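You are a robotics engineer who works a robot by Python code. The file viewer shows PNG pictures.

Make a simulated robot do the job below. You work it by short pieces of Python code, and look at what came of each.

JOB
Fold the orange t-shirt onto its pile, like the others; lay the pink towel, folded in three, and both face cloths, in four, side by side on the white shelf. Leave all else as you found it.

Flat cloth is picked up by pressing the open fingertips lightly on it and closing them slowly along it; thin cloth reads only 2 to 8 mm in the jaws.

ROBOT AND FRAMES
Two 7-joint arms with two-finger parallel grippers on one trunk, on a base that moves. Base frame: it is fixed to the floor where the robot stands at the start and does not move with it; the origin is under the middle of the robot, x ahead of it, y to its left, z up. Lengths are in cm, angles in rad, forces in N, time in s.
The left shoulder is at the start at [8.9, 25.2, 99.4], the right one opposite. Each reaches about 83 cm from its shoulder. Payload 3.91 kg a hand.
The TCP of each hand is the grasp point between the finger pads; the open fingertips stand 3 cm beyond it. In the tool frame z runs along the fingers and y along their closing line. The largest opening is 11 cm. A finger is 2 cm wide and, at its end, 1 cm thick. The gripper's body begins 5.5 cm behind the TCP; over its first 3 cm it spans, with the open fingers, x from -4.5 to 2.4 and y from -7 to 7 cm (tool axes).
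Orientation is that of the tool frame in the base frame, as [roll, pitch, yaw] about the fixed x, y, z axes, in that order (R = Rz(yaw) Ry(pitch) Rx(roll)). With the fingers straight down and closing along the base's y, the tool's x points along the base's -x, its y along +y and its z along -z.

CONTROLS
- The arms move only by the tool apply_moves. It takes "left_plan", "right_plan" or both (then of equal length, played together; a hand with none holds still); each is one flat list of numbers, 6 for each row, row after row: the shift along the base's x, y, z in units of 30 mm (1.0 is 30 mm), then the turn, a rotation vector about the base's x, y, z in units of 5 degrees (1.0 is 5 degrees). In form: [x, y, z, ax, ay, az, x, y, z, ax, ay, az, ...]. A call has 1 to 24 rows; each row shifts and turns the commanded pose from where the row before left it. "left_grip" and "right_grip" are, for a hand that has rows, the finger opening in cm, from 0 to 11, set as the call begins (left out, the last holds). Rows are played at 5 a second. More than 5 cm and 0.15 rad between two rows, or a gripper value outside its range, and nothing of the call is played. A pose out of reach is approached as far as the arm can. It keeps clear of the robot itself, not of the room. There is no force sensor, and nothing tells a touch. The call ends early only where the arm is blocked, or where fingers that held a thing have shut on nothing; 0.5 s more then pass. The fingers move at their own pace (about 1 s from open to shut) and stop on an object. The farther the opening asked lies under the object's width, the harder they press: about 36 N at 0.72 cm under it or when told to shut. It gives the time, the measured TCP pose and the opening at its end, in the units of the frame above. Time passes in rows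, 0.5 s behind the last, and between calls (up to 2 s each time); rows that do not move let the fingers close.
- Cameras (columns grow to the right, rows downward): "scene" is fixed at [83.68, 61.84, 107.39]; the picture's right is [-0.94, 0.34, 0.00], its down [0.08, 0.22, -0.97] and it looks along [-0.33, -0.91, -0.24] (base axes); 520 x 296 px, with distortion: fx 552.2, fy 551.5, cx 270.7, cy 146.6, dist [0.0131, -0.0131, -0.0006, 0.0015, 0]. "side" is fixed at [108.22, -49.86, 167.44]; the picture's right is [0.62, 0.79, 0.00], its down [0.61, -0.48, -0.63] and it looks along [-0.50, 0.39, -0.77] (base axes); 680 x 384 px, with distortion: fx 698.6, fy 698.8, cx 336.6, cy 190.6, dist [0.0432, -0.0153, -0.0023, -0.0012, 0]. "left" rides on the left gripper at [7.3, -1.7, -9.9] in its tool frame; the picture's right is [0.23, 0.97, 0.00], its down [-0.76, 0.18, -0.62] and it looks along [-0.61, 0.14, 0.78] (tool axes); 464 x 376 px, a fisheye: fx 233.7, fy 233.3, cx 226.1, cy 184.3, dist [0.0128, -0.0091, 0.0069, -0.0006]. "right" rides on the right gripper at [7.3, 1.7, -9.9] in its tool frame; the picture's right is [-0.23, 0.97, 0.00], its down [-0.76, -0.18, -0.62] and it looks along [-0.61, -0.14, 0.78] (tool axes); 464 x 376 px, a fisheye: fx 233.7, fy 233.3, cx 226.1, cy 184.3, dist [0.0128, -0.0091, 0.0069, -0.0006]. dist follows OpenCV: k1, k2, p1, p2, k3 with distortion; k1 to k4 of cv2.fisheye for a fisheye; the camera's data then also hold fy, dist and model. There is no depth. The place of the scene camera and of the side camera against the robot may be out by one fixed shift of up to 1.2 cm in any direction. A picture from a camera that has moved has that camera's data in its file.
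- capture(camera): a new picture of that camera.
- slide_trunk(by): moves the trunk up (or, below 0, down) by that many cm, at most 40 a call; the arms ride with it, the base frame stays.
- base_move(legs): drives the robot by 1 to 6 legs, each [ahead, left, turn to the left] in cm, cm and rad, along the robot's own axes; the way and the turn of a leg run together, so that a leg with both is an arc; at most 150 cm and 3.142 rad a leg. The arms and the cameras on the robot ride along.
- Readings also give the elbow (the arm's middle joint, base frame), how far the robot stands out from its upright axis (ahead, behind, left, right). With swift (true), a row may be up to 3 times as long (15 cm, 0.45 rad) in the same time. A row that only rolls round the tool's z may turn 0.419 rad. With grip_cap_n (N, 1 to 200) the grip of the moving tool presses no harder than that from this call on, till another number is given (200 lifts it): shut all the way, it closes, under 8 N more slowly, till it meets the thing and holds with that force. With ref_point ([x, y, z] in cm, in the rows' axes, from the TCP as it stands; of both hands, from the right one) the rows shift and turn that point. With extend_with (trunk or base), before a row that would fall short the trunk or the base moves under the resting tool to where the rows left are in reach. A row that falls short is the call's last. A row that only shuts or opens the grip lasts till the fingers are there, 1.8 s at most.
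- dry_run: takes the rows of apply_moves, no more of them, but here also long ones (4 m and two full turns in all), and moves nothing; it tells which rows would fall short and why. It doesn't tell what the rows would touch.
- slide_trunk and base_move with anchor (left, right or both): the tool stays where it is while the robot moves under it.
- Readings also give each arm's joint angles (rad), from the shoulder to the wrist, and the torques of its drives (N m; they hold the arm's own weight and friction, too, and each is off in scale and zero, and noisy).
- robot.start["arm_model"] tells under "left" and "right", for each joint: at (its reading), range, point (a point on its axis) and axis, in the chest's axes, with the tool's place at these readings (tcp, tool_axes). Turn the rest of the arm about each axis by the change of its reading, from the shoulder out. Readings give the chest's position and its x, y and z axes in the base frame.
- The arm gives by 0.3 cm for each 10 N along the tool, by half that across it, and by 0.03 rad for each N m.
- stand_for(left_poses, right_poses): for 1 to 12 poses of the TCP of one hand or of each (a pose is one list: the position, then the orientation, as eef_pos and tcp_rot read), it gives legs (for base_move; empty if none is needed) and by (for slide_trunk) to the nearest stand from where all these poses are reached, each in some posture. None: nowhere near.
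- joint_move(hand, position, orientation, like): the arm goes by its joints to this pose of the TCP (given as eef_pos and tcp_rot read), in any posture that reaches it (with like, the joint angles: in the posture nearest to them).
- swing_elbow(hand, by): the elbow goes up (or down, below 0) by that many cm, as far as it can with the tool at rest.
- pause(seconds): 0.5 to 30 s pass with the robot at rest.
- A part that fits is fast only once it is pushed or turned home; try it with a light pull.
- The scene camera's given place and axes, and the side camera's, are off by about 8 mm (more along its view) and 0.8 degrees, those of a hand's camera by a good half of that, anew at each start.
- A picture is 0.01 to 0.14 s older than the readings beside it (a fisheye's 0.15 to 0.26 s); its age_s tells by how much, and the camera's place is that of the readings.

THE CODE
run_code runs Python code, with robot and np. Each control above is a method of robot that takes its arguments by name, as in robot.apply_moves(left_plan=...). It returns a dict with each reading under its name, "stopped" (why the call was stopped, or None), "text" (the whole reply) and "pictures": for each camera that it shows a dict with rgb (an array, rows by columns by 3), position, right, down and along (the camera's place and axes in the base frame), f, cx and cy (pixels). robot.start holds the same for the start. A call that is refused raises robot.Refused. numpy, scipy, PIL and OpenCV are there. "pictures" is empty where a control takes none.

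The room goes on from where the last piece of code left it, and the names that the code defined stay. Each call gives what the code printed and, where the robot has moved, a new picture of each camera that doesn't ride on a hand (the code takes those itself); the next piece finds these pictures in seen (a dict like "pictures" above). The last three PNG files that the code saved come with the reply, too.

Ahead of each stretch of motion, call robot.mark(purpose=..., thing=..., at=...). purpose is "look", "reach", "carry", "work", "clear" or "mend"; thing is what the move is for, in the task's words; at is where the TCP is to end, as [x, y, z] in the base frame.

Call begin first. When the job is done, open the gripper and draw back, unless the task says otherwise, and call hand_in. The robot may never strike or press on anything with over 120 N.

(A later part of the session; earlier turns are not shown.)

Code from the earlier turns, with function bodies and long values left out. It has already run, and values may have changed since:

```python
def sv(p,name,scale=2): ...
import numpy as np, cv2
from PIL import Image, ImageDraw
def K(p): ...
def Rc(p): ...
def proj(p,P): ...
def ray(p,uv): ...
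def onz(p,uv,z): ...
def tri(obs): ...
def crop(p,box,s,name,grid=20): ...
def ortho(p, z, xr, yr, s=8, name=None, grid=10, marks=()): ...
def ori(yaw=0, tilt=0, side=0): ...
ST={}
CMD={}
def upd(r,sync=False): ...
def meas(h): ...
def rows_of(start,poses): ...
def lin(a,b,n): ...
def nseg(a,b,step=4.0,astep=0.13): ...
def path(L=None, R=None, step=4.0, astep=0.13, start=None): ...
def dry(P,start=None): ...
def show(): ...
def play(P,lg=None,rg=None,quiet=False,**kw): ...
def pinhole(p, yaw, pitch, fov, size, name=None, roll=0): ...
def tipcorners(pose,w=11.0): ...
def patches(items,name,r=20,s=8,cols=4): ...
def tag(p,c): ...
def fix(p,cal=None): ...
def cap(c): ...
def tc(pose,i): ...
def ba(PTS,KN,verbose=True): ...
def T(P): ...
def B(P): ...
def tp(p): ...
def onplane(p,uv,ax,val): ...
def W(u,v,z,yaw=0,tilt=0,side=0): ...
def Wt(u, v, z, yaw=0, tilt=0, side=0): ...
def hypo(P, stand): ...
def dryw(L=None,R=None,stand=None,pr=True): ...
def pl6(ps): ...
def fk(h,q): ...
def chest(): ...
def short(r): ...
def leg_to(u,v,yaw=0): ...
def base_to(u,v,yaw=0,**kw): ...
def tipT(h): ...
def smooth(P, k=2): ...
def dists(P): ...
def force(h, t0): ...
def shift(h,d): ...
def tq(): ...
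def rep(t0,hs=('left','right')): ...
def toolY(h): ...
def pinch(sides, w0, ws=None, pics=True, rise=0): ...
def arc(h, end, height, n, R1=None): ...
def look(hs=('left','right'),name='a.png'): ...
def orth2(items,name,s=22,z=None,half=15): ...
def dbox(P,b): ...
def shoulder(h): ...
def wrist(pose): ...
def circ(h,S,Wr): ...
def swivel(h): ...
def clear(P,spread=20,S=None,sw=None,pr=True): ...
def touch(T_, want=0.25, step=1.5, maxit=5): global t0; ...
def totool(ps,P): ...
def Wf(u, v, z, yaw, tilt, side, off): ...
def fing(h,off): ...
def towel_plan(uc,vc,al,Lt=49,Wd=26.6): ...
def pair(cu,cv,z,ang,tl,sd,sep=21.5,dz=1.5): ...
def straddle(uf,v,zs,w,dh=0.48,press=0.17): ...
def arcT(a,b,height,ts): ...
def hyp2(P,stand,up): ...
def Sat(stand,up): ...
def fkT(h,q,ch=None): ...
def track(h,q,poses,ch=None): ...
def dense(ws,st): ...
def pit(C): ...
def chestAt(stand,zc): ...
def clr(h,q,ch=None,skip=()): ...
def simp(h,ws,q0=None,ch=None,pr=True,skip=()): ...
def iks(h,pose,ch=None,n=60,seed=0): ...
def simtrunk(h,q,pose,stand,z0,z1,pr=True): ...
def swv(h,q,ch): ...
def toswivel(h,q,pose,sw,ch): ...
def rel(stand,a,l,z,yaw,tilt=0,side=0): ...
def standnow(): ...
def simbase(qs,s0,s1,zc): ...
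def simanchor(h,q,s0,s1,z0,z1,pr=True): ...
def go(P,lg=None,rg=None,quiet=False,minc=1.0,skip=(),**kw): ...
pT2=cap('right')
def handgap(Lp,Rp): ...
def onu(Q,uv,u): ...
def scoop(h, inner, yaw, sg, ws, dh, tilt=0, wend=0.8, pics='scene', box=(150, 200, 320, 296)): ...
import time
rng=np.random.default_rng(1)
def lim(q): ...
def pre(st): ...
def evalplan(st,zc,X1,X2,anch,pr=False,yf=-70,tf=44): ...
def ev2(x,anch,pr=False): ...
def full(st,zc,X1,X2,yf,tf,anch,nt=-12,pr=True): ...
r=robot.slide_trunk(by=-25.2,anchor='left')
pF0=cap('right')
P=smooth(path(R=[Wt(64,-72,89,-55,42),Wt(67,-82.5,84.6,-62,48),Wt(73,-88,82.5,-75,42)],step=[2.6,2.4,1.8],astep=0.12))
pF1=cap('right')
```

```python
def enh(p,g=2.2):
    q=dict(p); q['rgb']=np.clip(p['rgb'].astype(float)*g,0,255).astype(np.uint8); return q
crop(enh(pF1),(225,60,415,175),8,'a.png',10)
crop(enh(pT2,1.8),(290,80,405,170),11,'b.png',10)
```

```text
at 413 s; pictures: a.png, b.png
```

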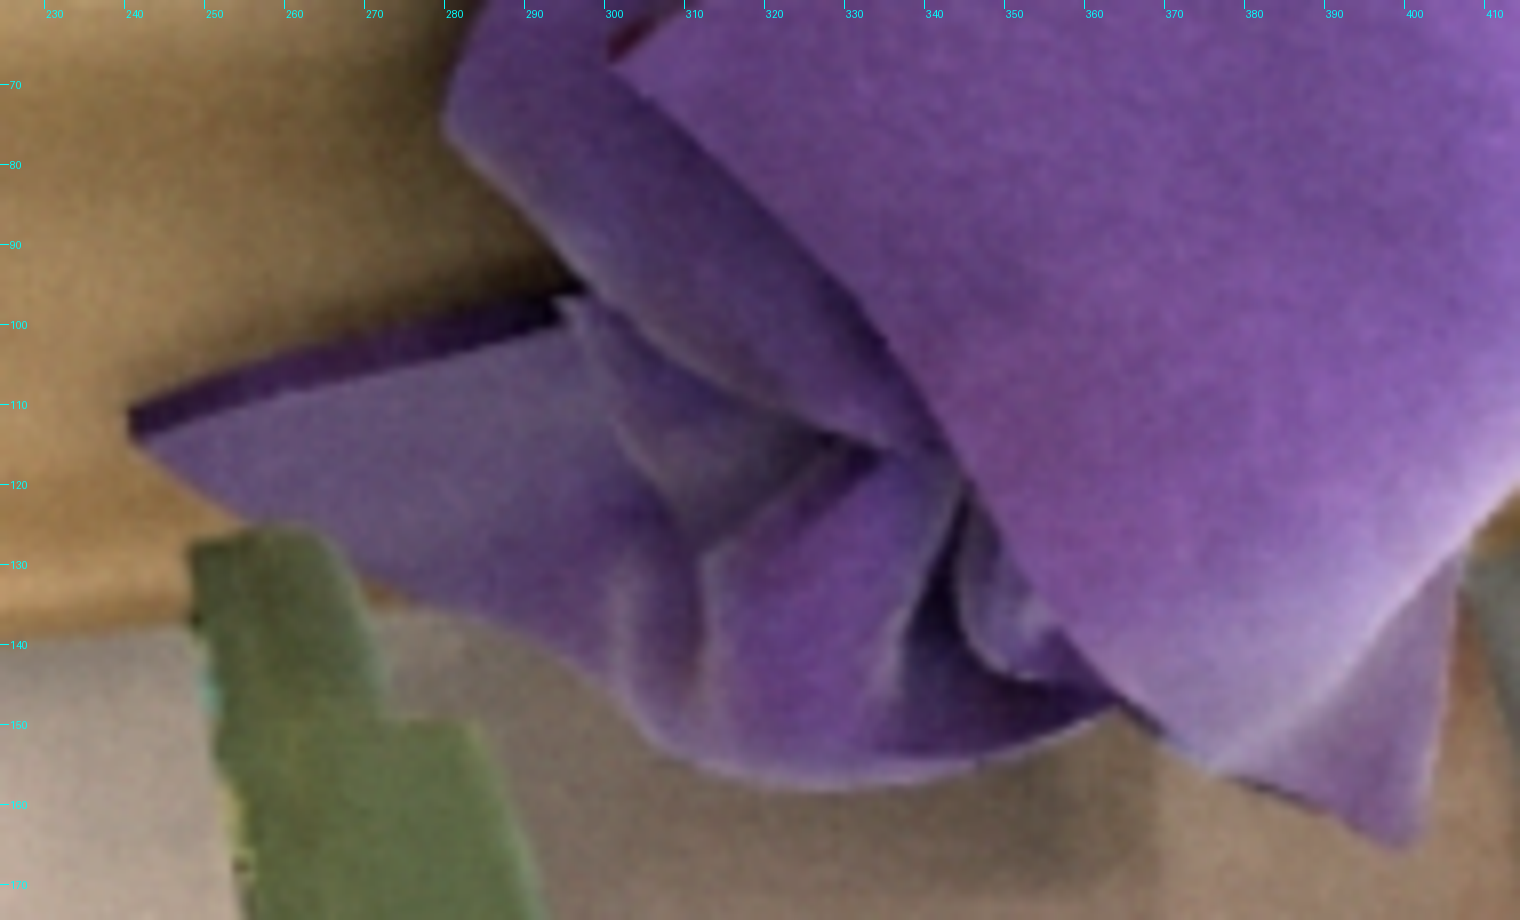

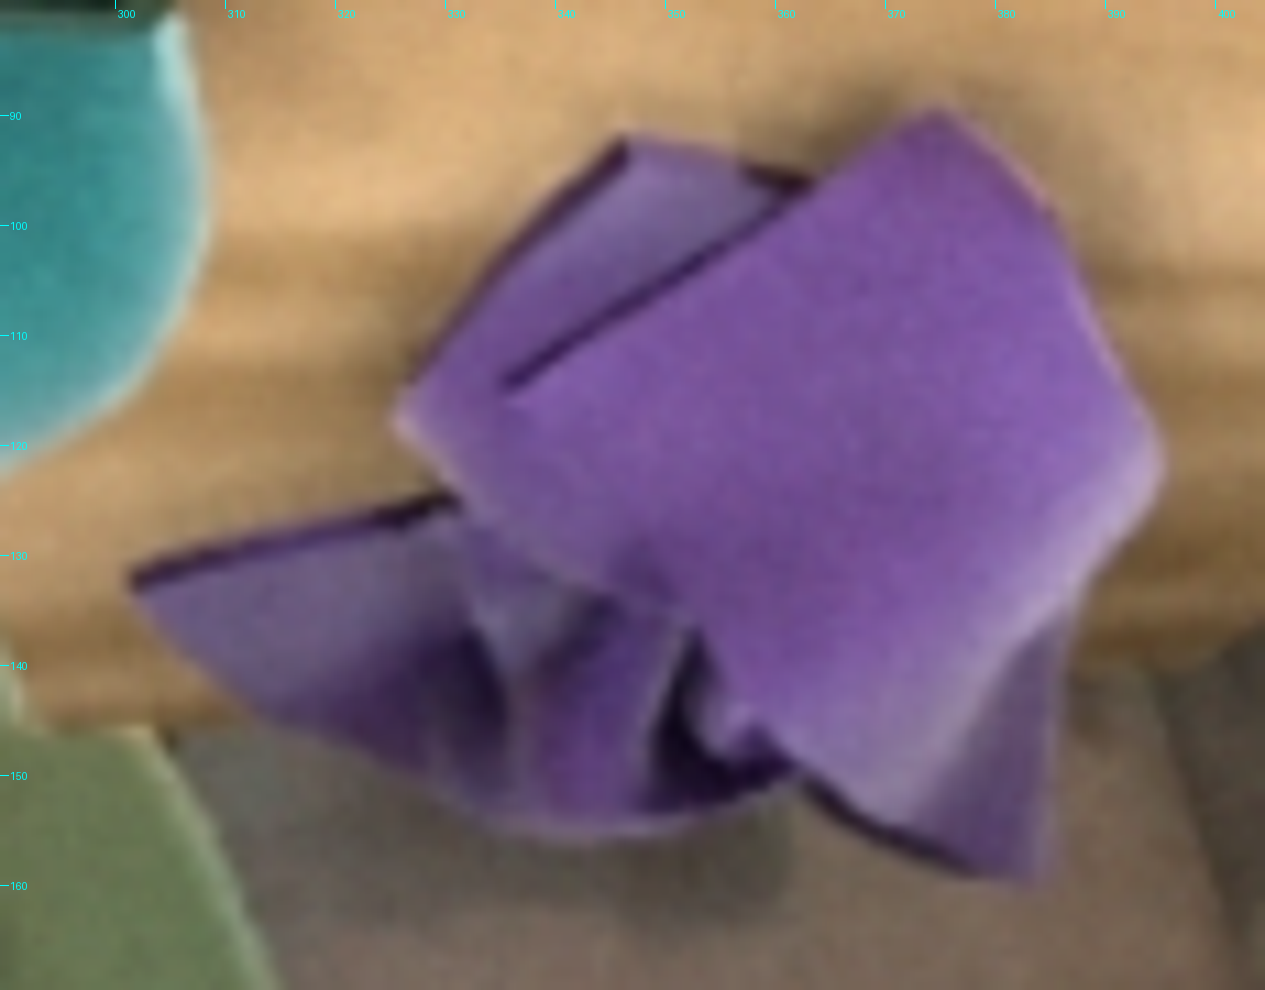

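```python
p=tp(pF1)
for uv in [(240.5,114.5),(295,101),(283,137),(300,125),(310,127),(240.5,110.5)]:
    print(uv,onz(p,uv,78.3).round(2))
print(tri([(p,(240.5,114.5)),(tp(pT2),(301.5,133.7))]), tri([(p,(295,101)),(tp(pT2),(331,126))]),tri([(p,(312,129)),(tp(pT2),(336,140))]),tri([(p,(301,67.5)),(tp(pT2),(335,115.5))]))
```

```text
(240.5, 114.5) [[ 75.87 -91.85  78.3 ]]
(295, 101) [[ 79.99 -90.13  78.3 ]]
(283, 137) [[ 81.58 -98.07  78.3 ]]
(300, 125) [[ 82.42 -95.02  78.3 ]]
(310, 127) [[ 83.88 -95.72  78.3 ]]
(240.5, 110.5) [[ 75.77 -91.16  78.3 ]]
(array([ 76.07, -92.67,  77.86]), array([0.02, 0.02])) (array([ 79.7 , -89.39,  78.52]), array([0.18, 0.18])) (array([ 82.25, -92.66,  79.55]), array([0.19, 0.19])) (array([ 78.7 , -85.86,  78.39]), array([0.11, 0.11]))
at 413 s; pictures: none, as the robot has not moved
```

```python
G=Wt(78.75,-92.9,78.65,-86,38)
robot.mark(purpose='reach',thing='purple face cloth',at=G[0].tolist())
pre_=(G[0]+np.array([0,0,1.6]),G[1])
simp('right',[pre_,G])
go(smooth(path(R=[Wt(76.5,-91,81.8,-82,40),pre_],step=1.5,astep=0.08)),rg=3.4,quiet=True)
pF2=cap('right')
touch({'right':G},want=0.2)
pF3=cap('right')
Image.fromarray(np.hstack([enh(p)['rgb'][40:260,110:380] for p in (pF2,pF3)])).resize((1512,616),Image.BICUBIC).save('a.png')
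```

```text
[ 79. -93.  80.] [ 2.11  0.58 -1.43  0.63 -2.32  1.36 -1.84] elb [ 49. -68.  98.] (3.2, 'fore', 'brN3') err 0.0 lim j5 0.54
   [ 79. -93.  79.] [ 2.08  0.58 -1.43  0.62 -2.32  1.33 -1.83] elb [ 49. -68.  97.] (3.9, 'hand', 'table') err 0.0 lim j5 0.54
  right tip [ 78.73 -92.91  79.  ] dz 0.35 F [-0.8 -1.1  8.5] w 3.42;
at 416 s; pictures: scene, side, a.png
```

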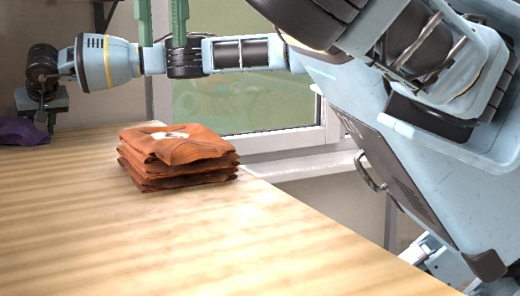

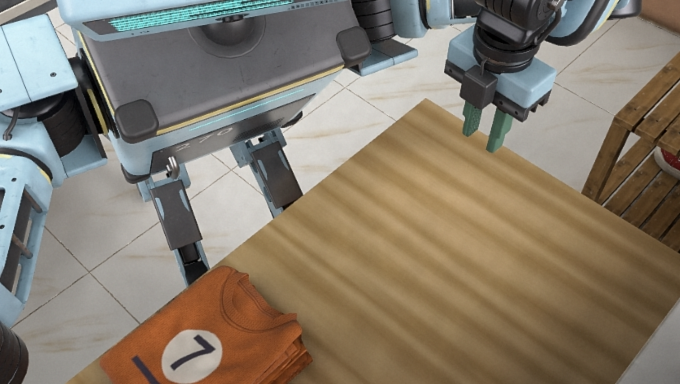

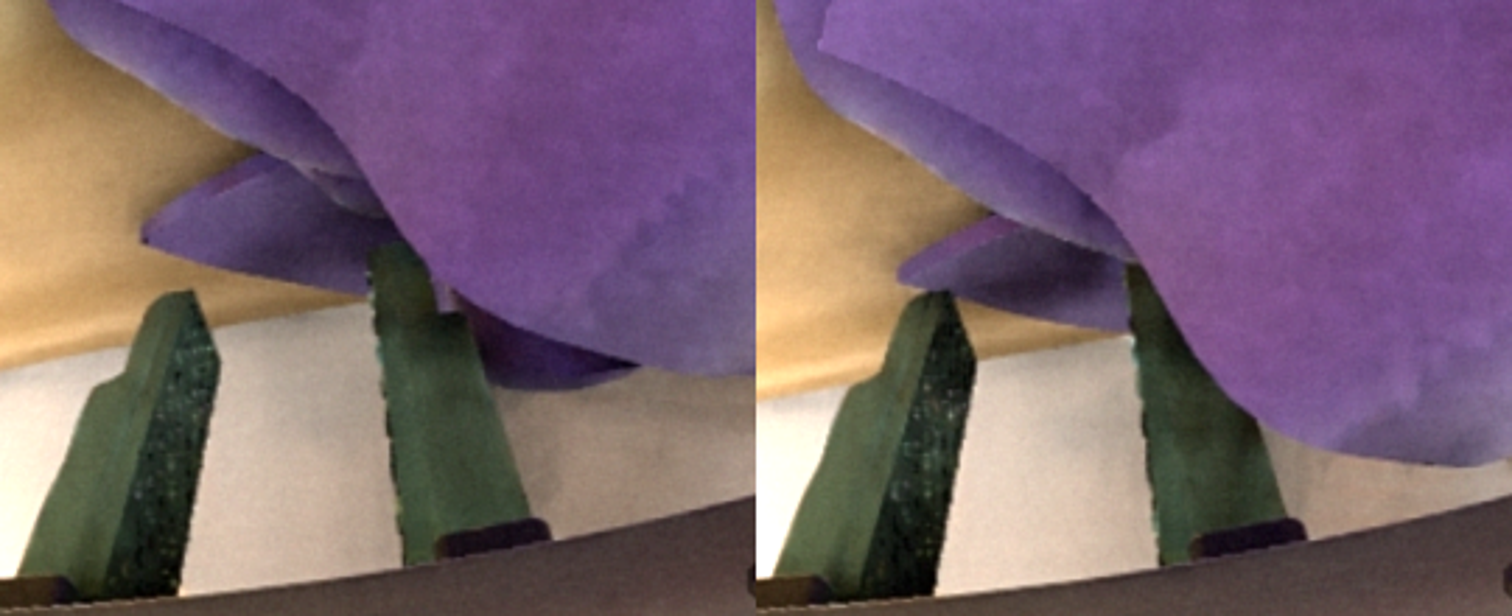

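```python
p=tp(pF3); print(p['position'])
for uv in [(160.4,138.9),(173.9,143.6),(200,151),(243,158)]:
    print(uv,onz(p,uv,78.3).round(2),onz(p,uv,78.6).round(2))
pp,RR=meas('right')
for y in (-2.7,-1.7,1.7,2.7):
    for x in (1,0.7):
        X=T(pp+RR.apply([x,y,3])); print(x,y,X.round(2),proj(p,X[None]).round(1))
print(tri([(p,(160.4,138.9)),(tp(pF1),(240.5,114.5))]),tri([(tp(pF2),(160.5,126.5)),(tp(pF1),(240.5,114.5))]))
crop(enh(pF3),(140,100,280,190),11,'a.png',10)
crop(cap('scene'),(0,90,90,160),14,'b.png',10)
```

```text
[ 80.17751405 -80.57333491  84.13500802]
(160.4, 138.9) [[ 76.12 -91.45  78.3 ]] [[ 76.33 -90.89  78.6 ]]
(173.9, 143.6) [[ 76.59 -92.38  78.3 ]] [[ 76.78 -91.77  78.6 ]]
(200, 151) [[ 77.74 -94.2   78.3 ]] [[ 77.86 -93.5   78.6 ]]
(243, 158) [[ 80.38 -96.98  78.3 ]] [[ 80.37 -96.13  78.6 ]]
1 -2.7 [ 75.98 -92.3   78.37] [[163.7 146.4]]
0.7 -2.7 [ 76.   -92.54  78.56] [[165.6 150.7]]
1 -1.7 [ 76.98 -92.23  78.38] [[179.7 142.5]]
0.7 -1.7 [ 77.   -92.47  78.56] [[181.4 146.9]]
1 1.7 [ 80.38 -92.01  78.39] [[238.7 129.3]]
0.7 1.7 [ 80.39 -92.25  78.57] [[239.8 134.1]]
1 2.7 [ 81.37 -91.95  78.39] [[256.8 125.8]]
0.7 2.7 [ 81.39 -92.18  78.57] [[257.7 130.6]]
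(array([ 75.92, -92.01,  78.11]), array([0.1, 0.1])) (array([ 75.91, -92.05,  78.25]), array([0.05, 0.05]))
at 416 s; pictures: a.png, b.png
```

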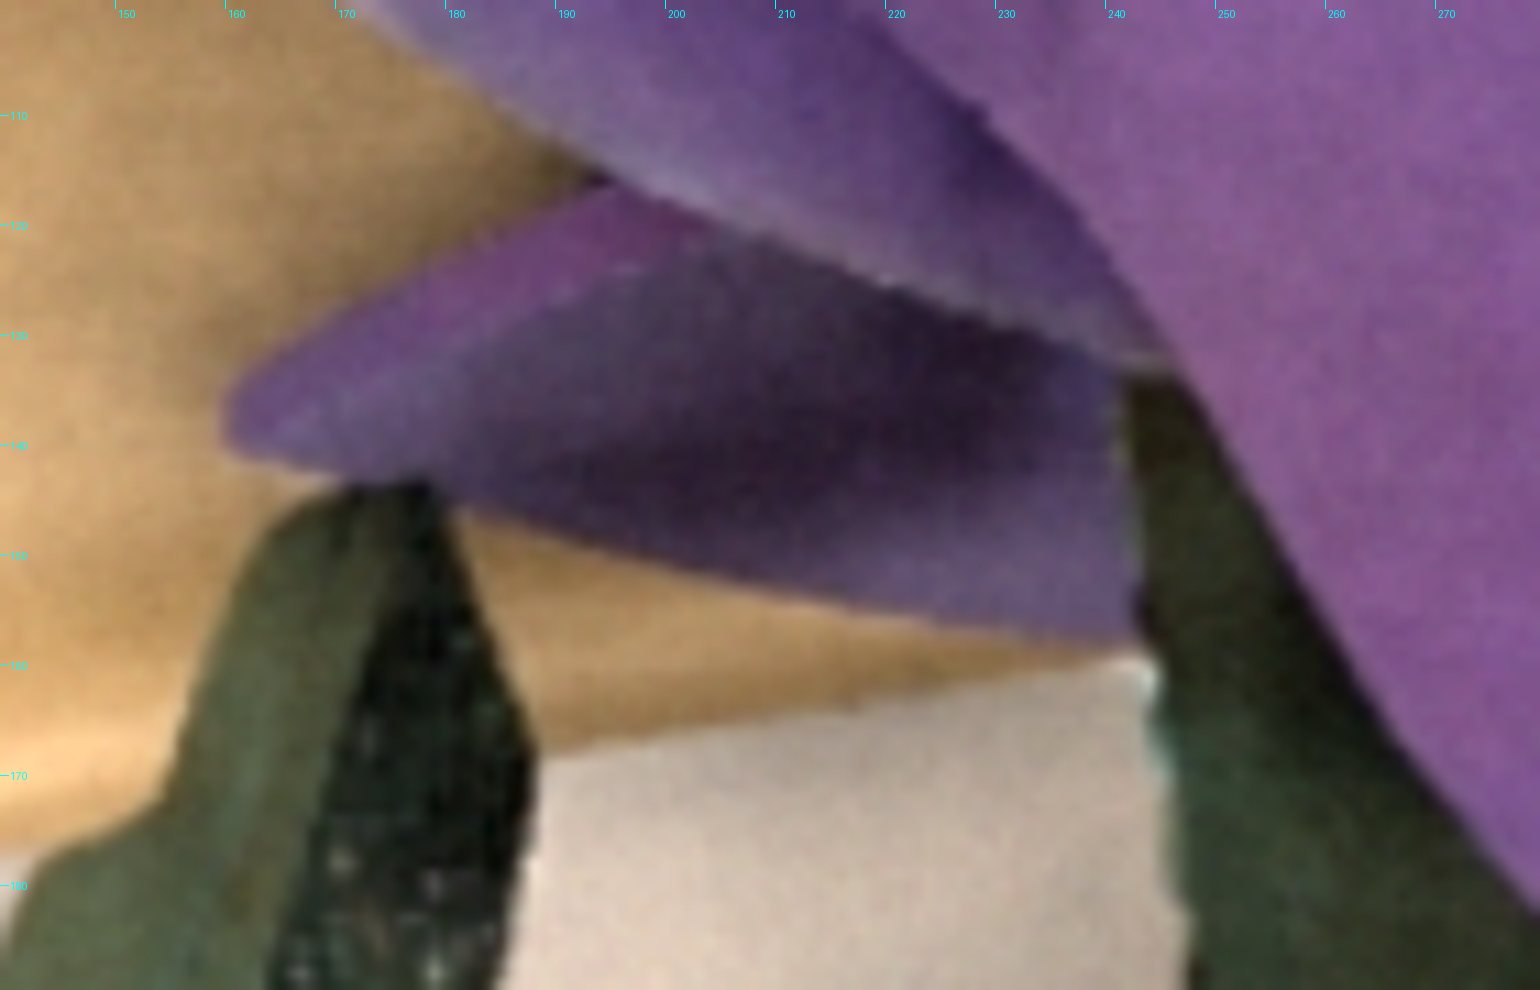

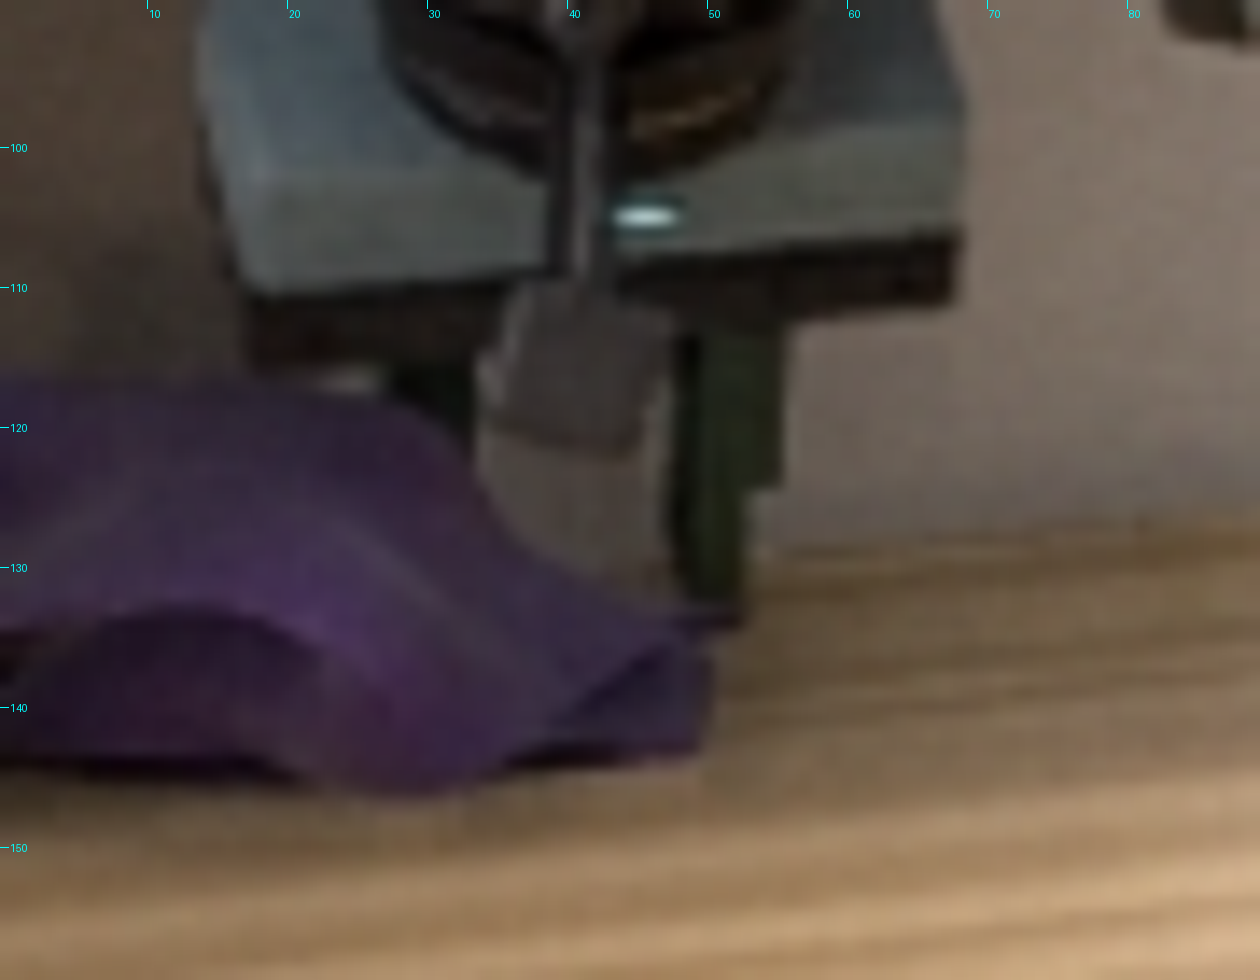

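```python
robot.mark(purpose='work',thing='purple face cloth',at=(CMD['right'][0]+toolY('right')*1.4).tolist())
print(T(toolY('right')))
pinch({'right':1},3.4,[2.6,1.8])
im=np.array(Image.open('p.png')); Image.fromarray(np.clip(im*2.0,0,255).astype(np.uint8)).save('p.png')
```

```text
[ 0.99756405  0.06975647 -0.        ]
  right tip [ 79.12 -92.79  79.02] dz 0.36 F [-1.1 -2.3  9.5] w 2.56;
  right tip [ 79.52 -92.81  79.02] dz 0.36 F [-1.6 -1.8  9.8] w 1.82;
at 418 s; pictures: scene, side, p.png
```

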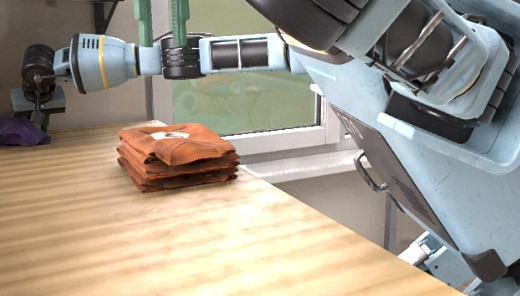

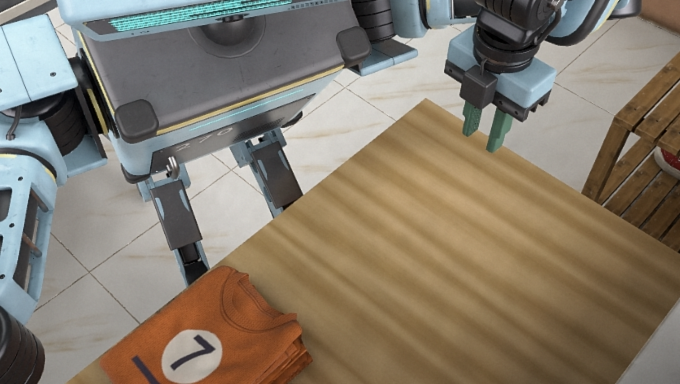

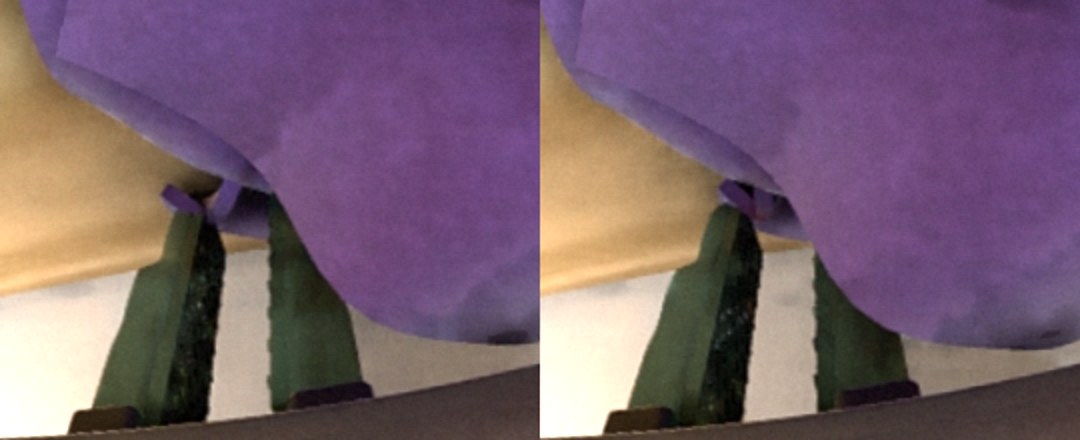

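```python
pinch({'right':1},1.8,[1.25,0])
im=np.array(Image.open('p.png')); Image.fromarray(np.clip(im*2.0,0,255).astype(np.uint8)).save('p.png')
qn=np.array(ST['right_joint angles'])
for ws in ([Wt(78,-91,82,-84,40),Wt(75,-83,87,-72,46),Wt(76,-73,94,-68,50),Wt(77,-65.5,104,-68,42)],
           [Wt(78,-91,82,-84,40),Wt(73,-82,86,-70,48),Wt(73,-70,91,-62,48),Wt(76,-60,100,-62,42)]):
    simp('right',ws); print()
```

```text
right tip [ 79.75 -92.74  79.01] dz 0.36 F [-1.4 -1.9  8.5] w 1.02;
  right tip [ 80.09 -92.71  79.01] dz 0.35 F [-2.5 -2.   7.8] w 0.35;
   [ 78. -91.  82.] [ 2.12  0.69 -1.45  0.89 -2.35  1.45 -1.75] elb [ 46. -70.  98.] (3.1, 'fore', 'brN3') err 0.0 lim j5 0.52
   [ 75. -83.  87.] [ 2.16  0.91 -1.46  1.53 -2.4   1.62 -1.64] elb [ 40. -74. 100.] (0.9, 'fore', 'shelf') err 0.0 lim j6 0.38
   [ 76. -73.  94.] [ 2.27  0.79 -1.44  1.72 -2.38  1.86 -1.56] elb [ 43. -72. 102.] (0.2, 'fore', 'shelf') err 0.0 lim j6 0.14
   [ 77. -66. 104.] [ 2.55  0.59 -1.48  1.53 -2.05  1.98 -1.56] elb [ 47. -68. 111.] (-0.6, 'fore', 'towel') err 0.0 lim j6 0.02

   [ 78. -91.  82.] [ 2.12  0.69 -1.45  0.89 -2.35  1.45 -1.75] elb [ 46. -70.  98.] (3.1, 'fore', 'brN3') err 0.0 lim j5 0.52
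   [ 73. -82.  86.] [ 2.13  0.98 -1.48  1.68 -2.44  1.63 -1.59] elb [ 38. -75.  99.] (2.3, 'fore', 'shelf') err 0.0 lim j6 0.38
   [ 73. -70.  91.] [ 2.21  0.88 -1.43  1.93 -2.35  1.85 -1.51] elb [ 41. -74. 101.] (2.0, 'fore', 'shelf') err 0.0 lim j6 0.15
   [ 76. -60. 100.] [ 2.48  0.59 -1.46  1.73 -2.03  1.99 -1.43] elb [ 48. -68. 109.] (0.8, 'elbow', 'towel') err 0.0 lim j6 0.02
at 419 s; pictures: scene, side, p.png
```

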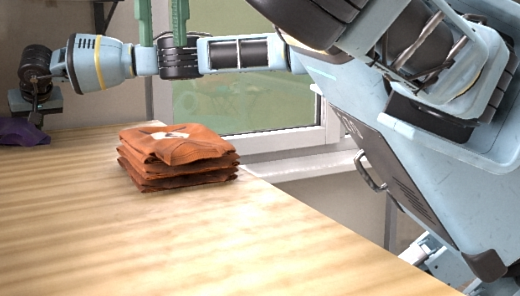

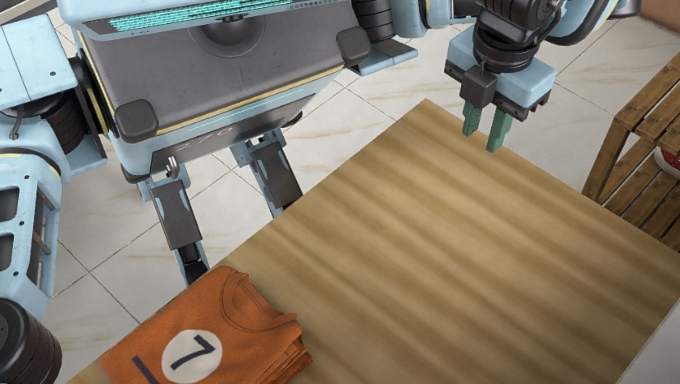

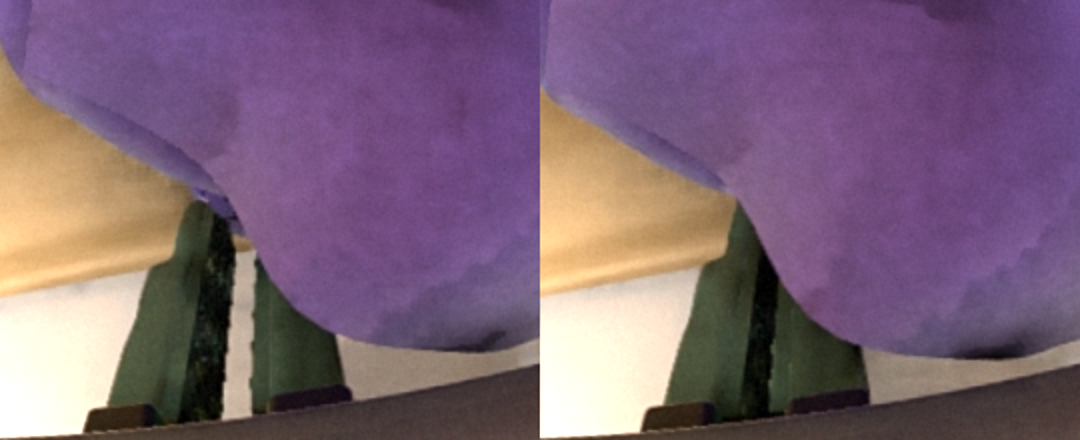

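```python
for ws in ([Wt(78,-91,81.5,-82,41),Wt(74,-84,84,-68,48),Wt(77,-71,88,-58,48),Wt(81,-58,92,-58,42),Wt(82,-47,98,-62,30)],
           [Wt(78,-91,81.5,-82,41),Wt(75,-84,83.5,-66,48),Wt(80,-71,86,-55,46),Wt(83,-58,90,-55,40),Wt(82,-46,98,-60,25)]):
    qs,w,e=simp('right',ws); simtrunk('right',qs[-1],ws[-1],standnow(),101.3,115.7); print()
```

```text
[ 78. -91.  82.] [ 2.1   0.71 -1.46  0.94 -2.36  1.42 -1.75] elb [ 46. -71.  98.] (3.5, 'fore', 'brN3') err 0.0 lim j5 0.50
   [ 74. -84.  84.] [ 2.1   0.98 -1.49  1.61 -2.46  1.52 -1.63] elb [ 38. -75.  99.] (3.6, 'fore', 'brN3') err 0.0 lim j5 0.41
   [ 77. -71.  88.] [ 2.17  0.84 -1.46  1.8  -2.41  1.7  -1.58] elb [ 42. -73. 100.] (2.3, 'hand', 'pile') err 0.0 lim j6 0.31
   [ 81. -58.  92.] [ 2.24  0.5  -1.4   1.65 -2.26  1.91 -1.49] elb [ 51. -66. 102.] (2.2, 'elbow', 'shelf') err 0.0 lim j6 0.10
   [ 82. -47.  98.] [ 2.41  0.2  -1.37  1.34 -1.95  2.   -1.39] elb [ 55. -58. 108.] (2.2, 'elbow', 'shelf') err 0.0 lim j6 0.00
  trunk 115.7 [ 2.22  0.15 -1.45  1.16 -1.95  1.9  -1.49] elb [ 53. -55. 124.] (5.3, 'elbow', 'towel')

   [ 78. -91.  82.] [ 2.1   0.71 -1.46  0.94 -2.36  1.42 -1.75] elb [ 46. -71.  98.] (3.5, 'fore', 'brN3') err 0.0 lim j5 0.50
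   [ 75. -84.  84.] [ 2.09  0.97 -1.49  1.58 -2.46  1.48 -1.66] elb [ 38. -75.  98.] (3.6, 'fore', 'brN3') err 0.0 lim j5 0.40
   [ 80. -71.  86.] [ 2.14  0.79 -1.47  1.69 -2.4   1.6  -1.64] elb [ 44. -72.  99.] (1.3, 'hand', 'pile') err 0.0 lim j6 0.41
   [ 83. -58.  90.] [ 2.22  0.48 -1.41  1.58 -2.26  1.81 -1.55] elb [ 51. -66. 102.] (1.6, 'hand', 'pile') err 0.0 lim j6 0.19
   [ 82. -46.  98.] [ 2.4   0.19 -1.32  1.3  -1.91  2.   -1.43] elb [ 56. -57. 108.] (2.7, 'elbow', 'shelf') err 0.0 lim j6 0.01
  trunk 115.7 [ 2.21  0.14 -1.4   1.11 -1.9   1.9  -1.54] elb [ 53. -54. 123.] (5.6, 'elbow', 'towel')
at 419 s; pictures: none, as the robot has not moved
```

```python
def ev3(x,pr=False):
    ws=[Wt(78,-91,81.5,-82,41)]+[Wt(*x[i*5:i*5+5]) for i in range(4)]
    qs,w,e=simp('right',ws[1:],track('right',qn,lin(meas('right'),ws[0],4))[-1],pr=pr)
    wt=(99,); q=qs[-1]; P=ws[-1]; lm=min(lim(a) for a in qs)
    for z in np.linspace(101.3,115.7,6)[1:]:
        c2=chestAt(standnow(),z); q=track('right',q,[(P[0]+np.array([0,0,z-101.3]),P[1])],c2)[-1]; wt=min(wt,clr('right',q,c2))
    vals=np.array([w[0],wt[0],lm*40,(q[1]+0.2)*15])
    return -np.log(np.exp(-2*vals).sum())/2-3*e-0.004*np.sum(((x-x0)/sg3)**2),(w,wt,round(lm,2))
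x0=np.array([74,-84,84,-68,48, 78,-71,88,-58,48, 82,-58,92,-58,42, 83,-46,96,-62,32.]); sg3=np.tile([1.5,1.5,1,4,3],4)
x=x0.copy(); sb,db=ev3(x); t=time.time()
while time.time()-t<50:
    y=x+sg3*rng.normal(size=20)*(rng.random(20)<0.3); s_,d_=ev3(y)
    if s_>sb: x,sb,db=y,s_,d_
print(x.round().reshape(4,5),db); xo=x.round(1); ev3(xo,True)
```

```text
[[ 82. -85.  84. -75.  53.]
 [ 80. -72.  85. -81.  49.]
 [ 85. -58.  88. -59.  40.]
 [ 87. -49.  92. -55.  32.]] ((4.3, 'elbow', 'shelf'), (5.9, 'elbow', 'towel'), 0.14)
   [ 83. -85.  84.] [ 2.12  0.65 -1.54  1.12 -2.54  1.47 -1.6 ] elb [ 47. -70.  98.] (4.3, 'fore', 'brN3') err 0.0 lim j5 0.32
   [ 80. -72.  85.] [ 2.13  0.56 -1.5   1.39 -2.47  1.85 -1.36] elb [ 49. -68.  99.] (4.7, 'fore', 'shelf') err 0.0 lim j6 0.15
   [ 85. -58.  88.] [ 2.18  0.4  -1.41  1.43 -2.32  1.8  -1.54] elb [ 53. -64. 100.] (4.3, 'elbow', 'shelf') err 0.0 lim j6 0.21
   [ 87. -49.  92.] [ 2.25  0.2  -1.33  1.26 -2.18  1.87 -1.59] elb [ 56. -58. 103.] (4.7, 'elbow', 'shelf') err 0.0 lim j6 0.14
at 419 s; pictures: none, as the robot has not moved
```

```python
ws=[Wt(79.3,-91.5,82,-83,42),Wt(80,-84,84.3,-75,50),Wt(81,-72,85.8,-72,48),Wt(85,-58,88.5,-59,40),Wt(86,-48,93,-58,30)]
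print(simp('right',ws,pr=False)[1:])
robot.mark(purpose='carry',thing='purple face cloth',at=ws[-1][0].tolist())
go(smooth(path(R=ws[:3],step=[1.2,2,2.4],astep=0.1)),quiet=True); print(ST['right_gripper_width'])
pG=cap('right'); Image.fromarray(enh(pG,1.6)['rgb']).resize((928,752),Image.BICUBIC).save('a.png')
if ST['right_gripper_width']>0.15:
    go(smooth(path(R=ws[3:],step=2.6,astep=0.1)))
    pG=cap('right'); Image.fromarray(pG['rgb']).resize((928,752),Image.BICUBIC).save('b.png')
```

```text
((3.3, 'hand', 'pile'), 0.0011698476073398665)
0.32
left [ 73.33   0.08 107.1 ] err [ 0.04 -0.02 -0.04] aerr 0.002 w 2.62 q [2.602, 0.778, -1.251, 1.881, 2.079, -2.019, -0.033] elb [67.3, 26.61, 111.2]
right [ 90.91 -34.26  95.46] err [-0.02  0.03 -0.14] aerr 0.005 w 0.32 q [2.402, 0.183, -1.531, 1.232, -1.927, 1.792, -1.473] elb [63.5, -48.7, 107.2]
t 425.1 base [27.94, -13.51, -0.174] chest [34.77, -14.86, 101.33] out [69.0, 32.0, 54.0, 35.0] trunk [-26.1, 25.3]
at 425 s; pictures: scene, side, a.png, b.png
```

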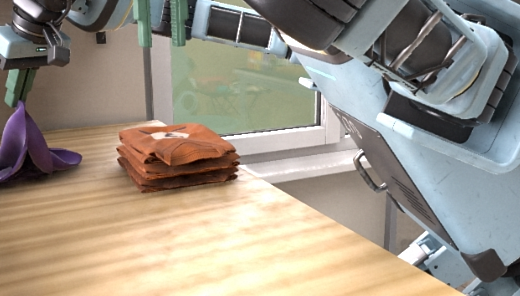

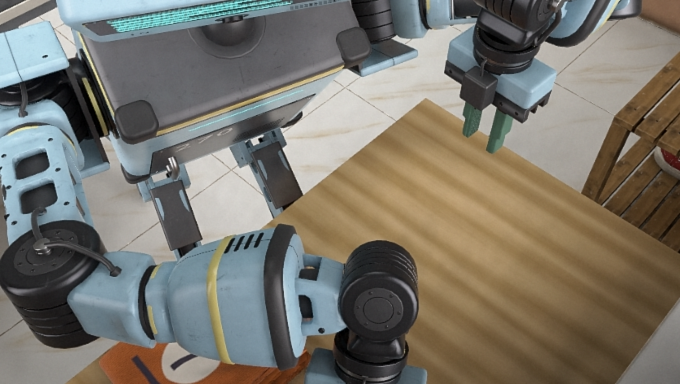

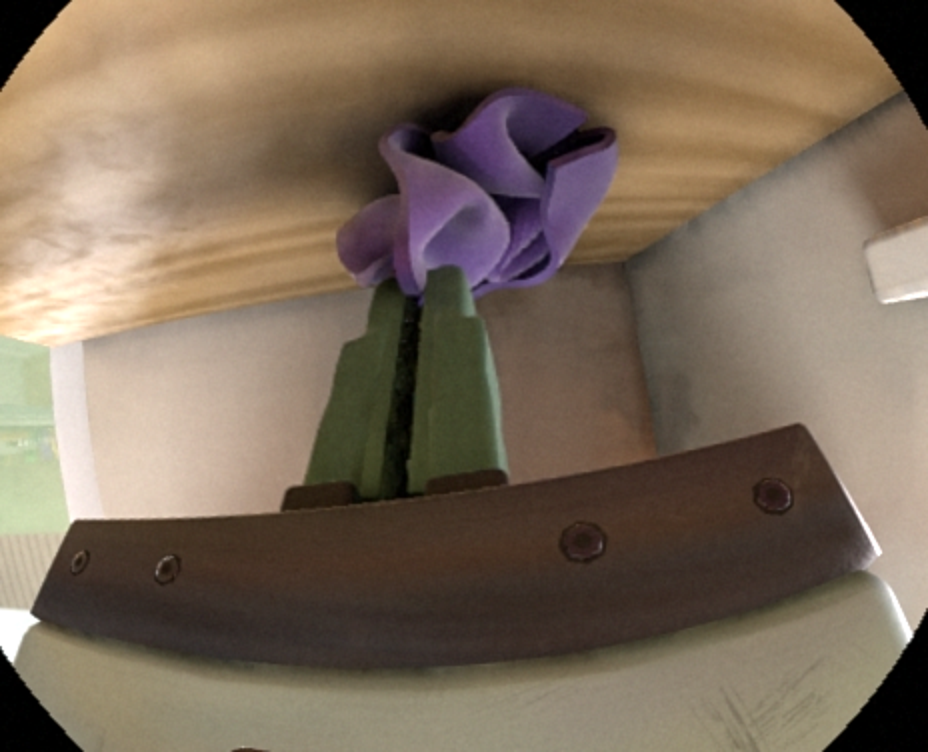

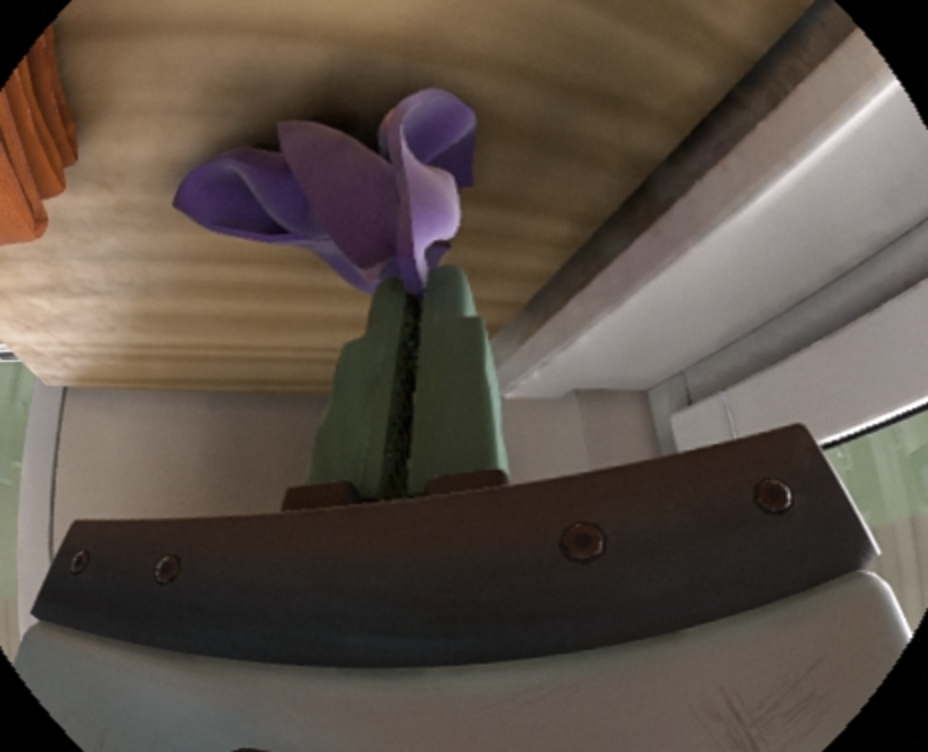

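```python
qn=np.array(ST['right_joint angles'])
q,ps=simtrunk('right',qn,CMD['right'],standnow(),101.33,115.7)
ql,_=simanchor('left',np.array(ST['left_joint angles']),standnow(),standnow(),101.33,115.7)
c=simbase({'right':q,'left':ql},standnow(),(23.5,-11.5,0),115.7); print(c)
robot.mark(purpose='carry',thing='purple face cloth',at=Wt(72,-22,117,-90)[0].tolist())
r=robot.slide_trunk(by=14.5,anchor='left'); upd(r,True); print(r['stopped']); show()
if not r['stopped'] and c[0]>3: base_to(23.5,-11.5,0)
print(tipT('right'),tipT('left'))
```

```text
trunk 115.7 [ 2.2   0.11 -1.6   1.02 -1.91  1.69 -1.59] elb [ 53. -54. 122.] (5.9, 'elbow', 'towel')
  anchor [ 2.18  0.86 -1.47  2.02  1.81 -1.73 -0.12] elb [ 68.  20. 120.] (18.0, 'upper', 'table') err 0.0
(11.1, 'elbow', 'towel')
None
left [ 73.35   0.06 107.01] err [0. 0. 0.] aerr 0.000 w 2.62 q [2.251, 0.873, -1.466, 2.058, 1.829, -1.738, -0.087] elb [65.1, 29.28, 120.0]
right [ 90.96 -34.29 109.86] err [0. 0. 0.] aerr 0.000 w 0.32 q [2.278, 0.126, -1.62, 1.072, -1.864, 1.703, -1.55] elb [61.22, -46.3, 122.49]
t 428.1 base [27.94, -13.51, -0.174] chest [32.13, -14.37, 115.29] out [69.0, 29.0, 55.0, 33.0] trunk [-40.6, 10.8]
[-3.159014218025567, 5.398375224724546, 0.3150226035611418] None
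left [ 63.75  18.94 107.08] err [0. 0. 0.] aerr 0.000 w 2.62 q [2.253, 0.873, -1.466, 2.059, 1.829, -1.738, -0.086] elb [46.89, 44.19, 119.99]
right [ 91.18  -8.28 110.  ] err [0. 0. 0.] aerr 0.000 w 0.32 q [2.279, 0.126, -1.618, 1.072, -1.866, 1.703, -1.55] elb [66.59, -28.98, 122.61]
t 429.9 base [24.8, -8.38, 0.14] chest [29.06, -7.55, 115.27] out [69.0, 29.0, 55.0, 33.0] trunk [-40.7, 10.8]
stand [ 23.38 -11.78   0.  ] -0.058590868168474586
[ 90.24387827 -21.97448504 107.39356685] [ 65.79518593   9.77413142 104.08009286]
at 430 s; pictures: scene, side
```

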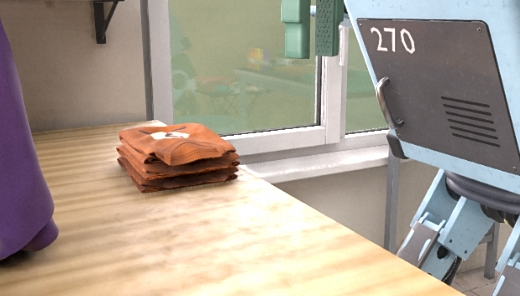

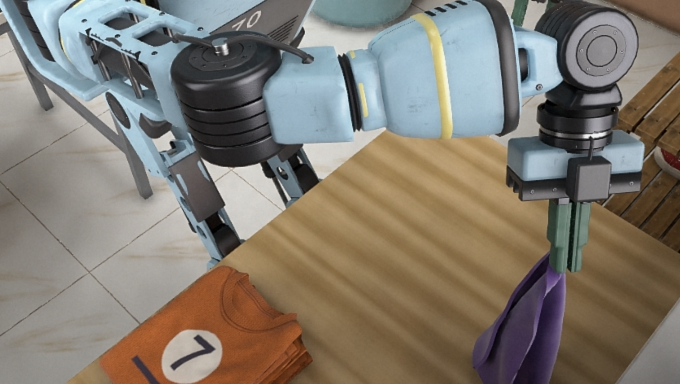

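```python
PL,PR=Wt(66,4,90,-90,55),Wt(72,-22,117,-90)
simp('left',[PL]); simp('right',[Wt(82,-22,114,-65,15),PR])
robot.mark(purpose='carry',thing='purple face cloth',at=PR[0].tolist())
P=smooth(path(L=[Wt(66,7,98,-82,28),PL],R=[Wt(82,-22,114.5,-65,15),PR],step=2.0,astep=0.09))
go(P,lg=5.0)
r=robot.pause(seconds=1.5); upd(r)
pa,pb,pc,pd=cap('scene'),cap('side'),cap('left'),cap('right')
crop(pa,(0,0,260,296),4,'a.png'); crop(pb,(300,100,620,384),4,'b.png')
Image.fromarray(np.hstack([pc['rgb'],pd['rgb']])).resize((1578,639),Image.BICUBIC).save('c.png')
```

```text
[66.  4. 90.] [ 1.56  1.17 -1.39  2.02  2.14 -0.8  -1.12] elb [ 44.  43. 108.] (12.0, 'hand', 'table') err 0.0 lim j4 0.49
   [ 82. -22. 114.] [ 2.36  0.17 -1.45  1.09 -1.6   2.   -1.12] elb [ 61. -39. 126.] (12.1, 'hand', 'back') err 0.0 lim j6 0.01
   [ 72. -22. 117.] [ 2.38  0.39 -1.32  1.48 -1.26  1.97 -0.38] elb [ 59. -47. 126.] (18.2, 'hand', 'back') err 0.0 lim j6 0.03
left [64.48 15.63 91.74] err [ 0.04 -0.04  0.02] aerr 0.002 w 5.02 q [1.546, 1.162, -1.372, 2.016, 2.135, -0.808, -1.119] elb [37.49, 48.68, 107.6]
right [ 74.38 -11.67 119.98] err [ 0.   -0.01 -0.02] aerr 0.006 w 0.29 q [2.616, 0.41, -1.67, 1.48, -1.038, 1.758, -0.483] elb [62.1, -39.02, 131.82]
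t 433.4 base [24.8, -8.37, 0.14] chest [29.06, -7.57, 115.32] out [55.0, 29.0, 62.0, 42.0] trunk [-40.7, 10.8]
at 435 s; pictures: scene, side, a.png, b.png, c.png
```

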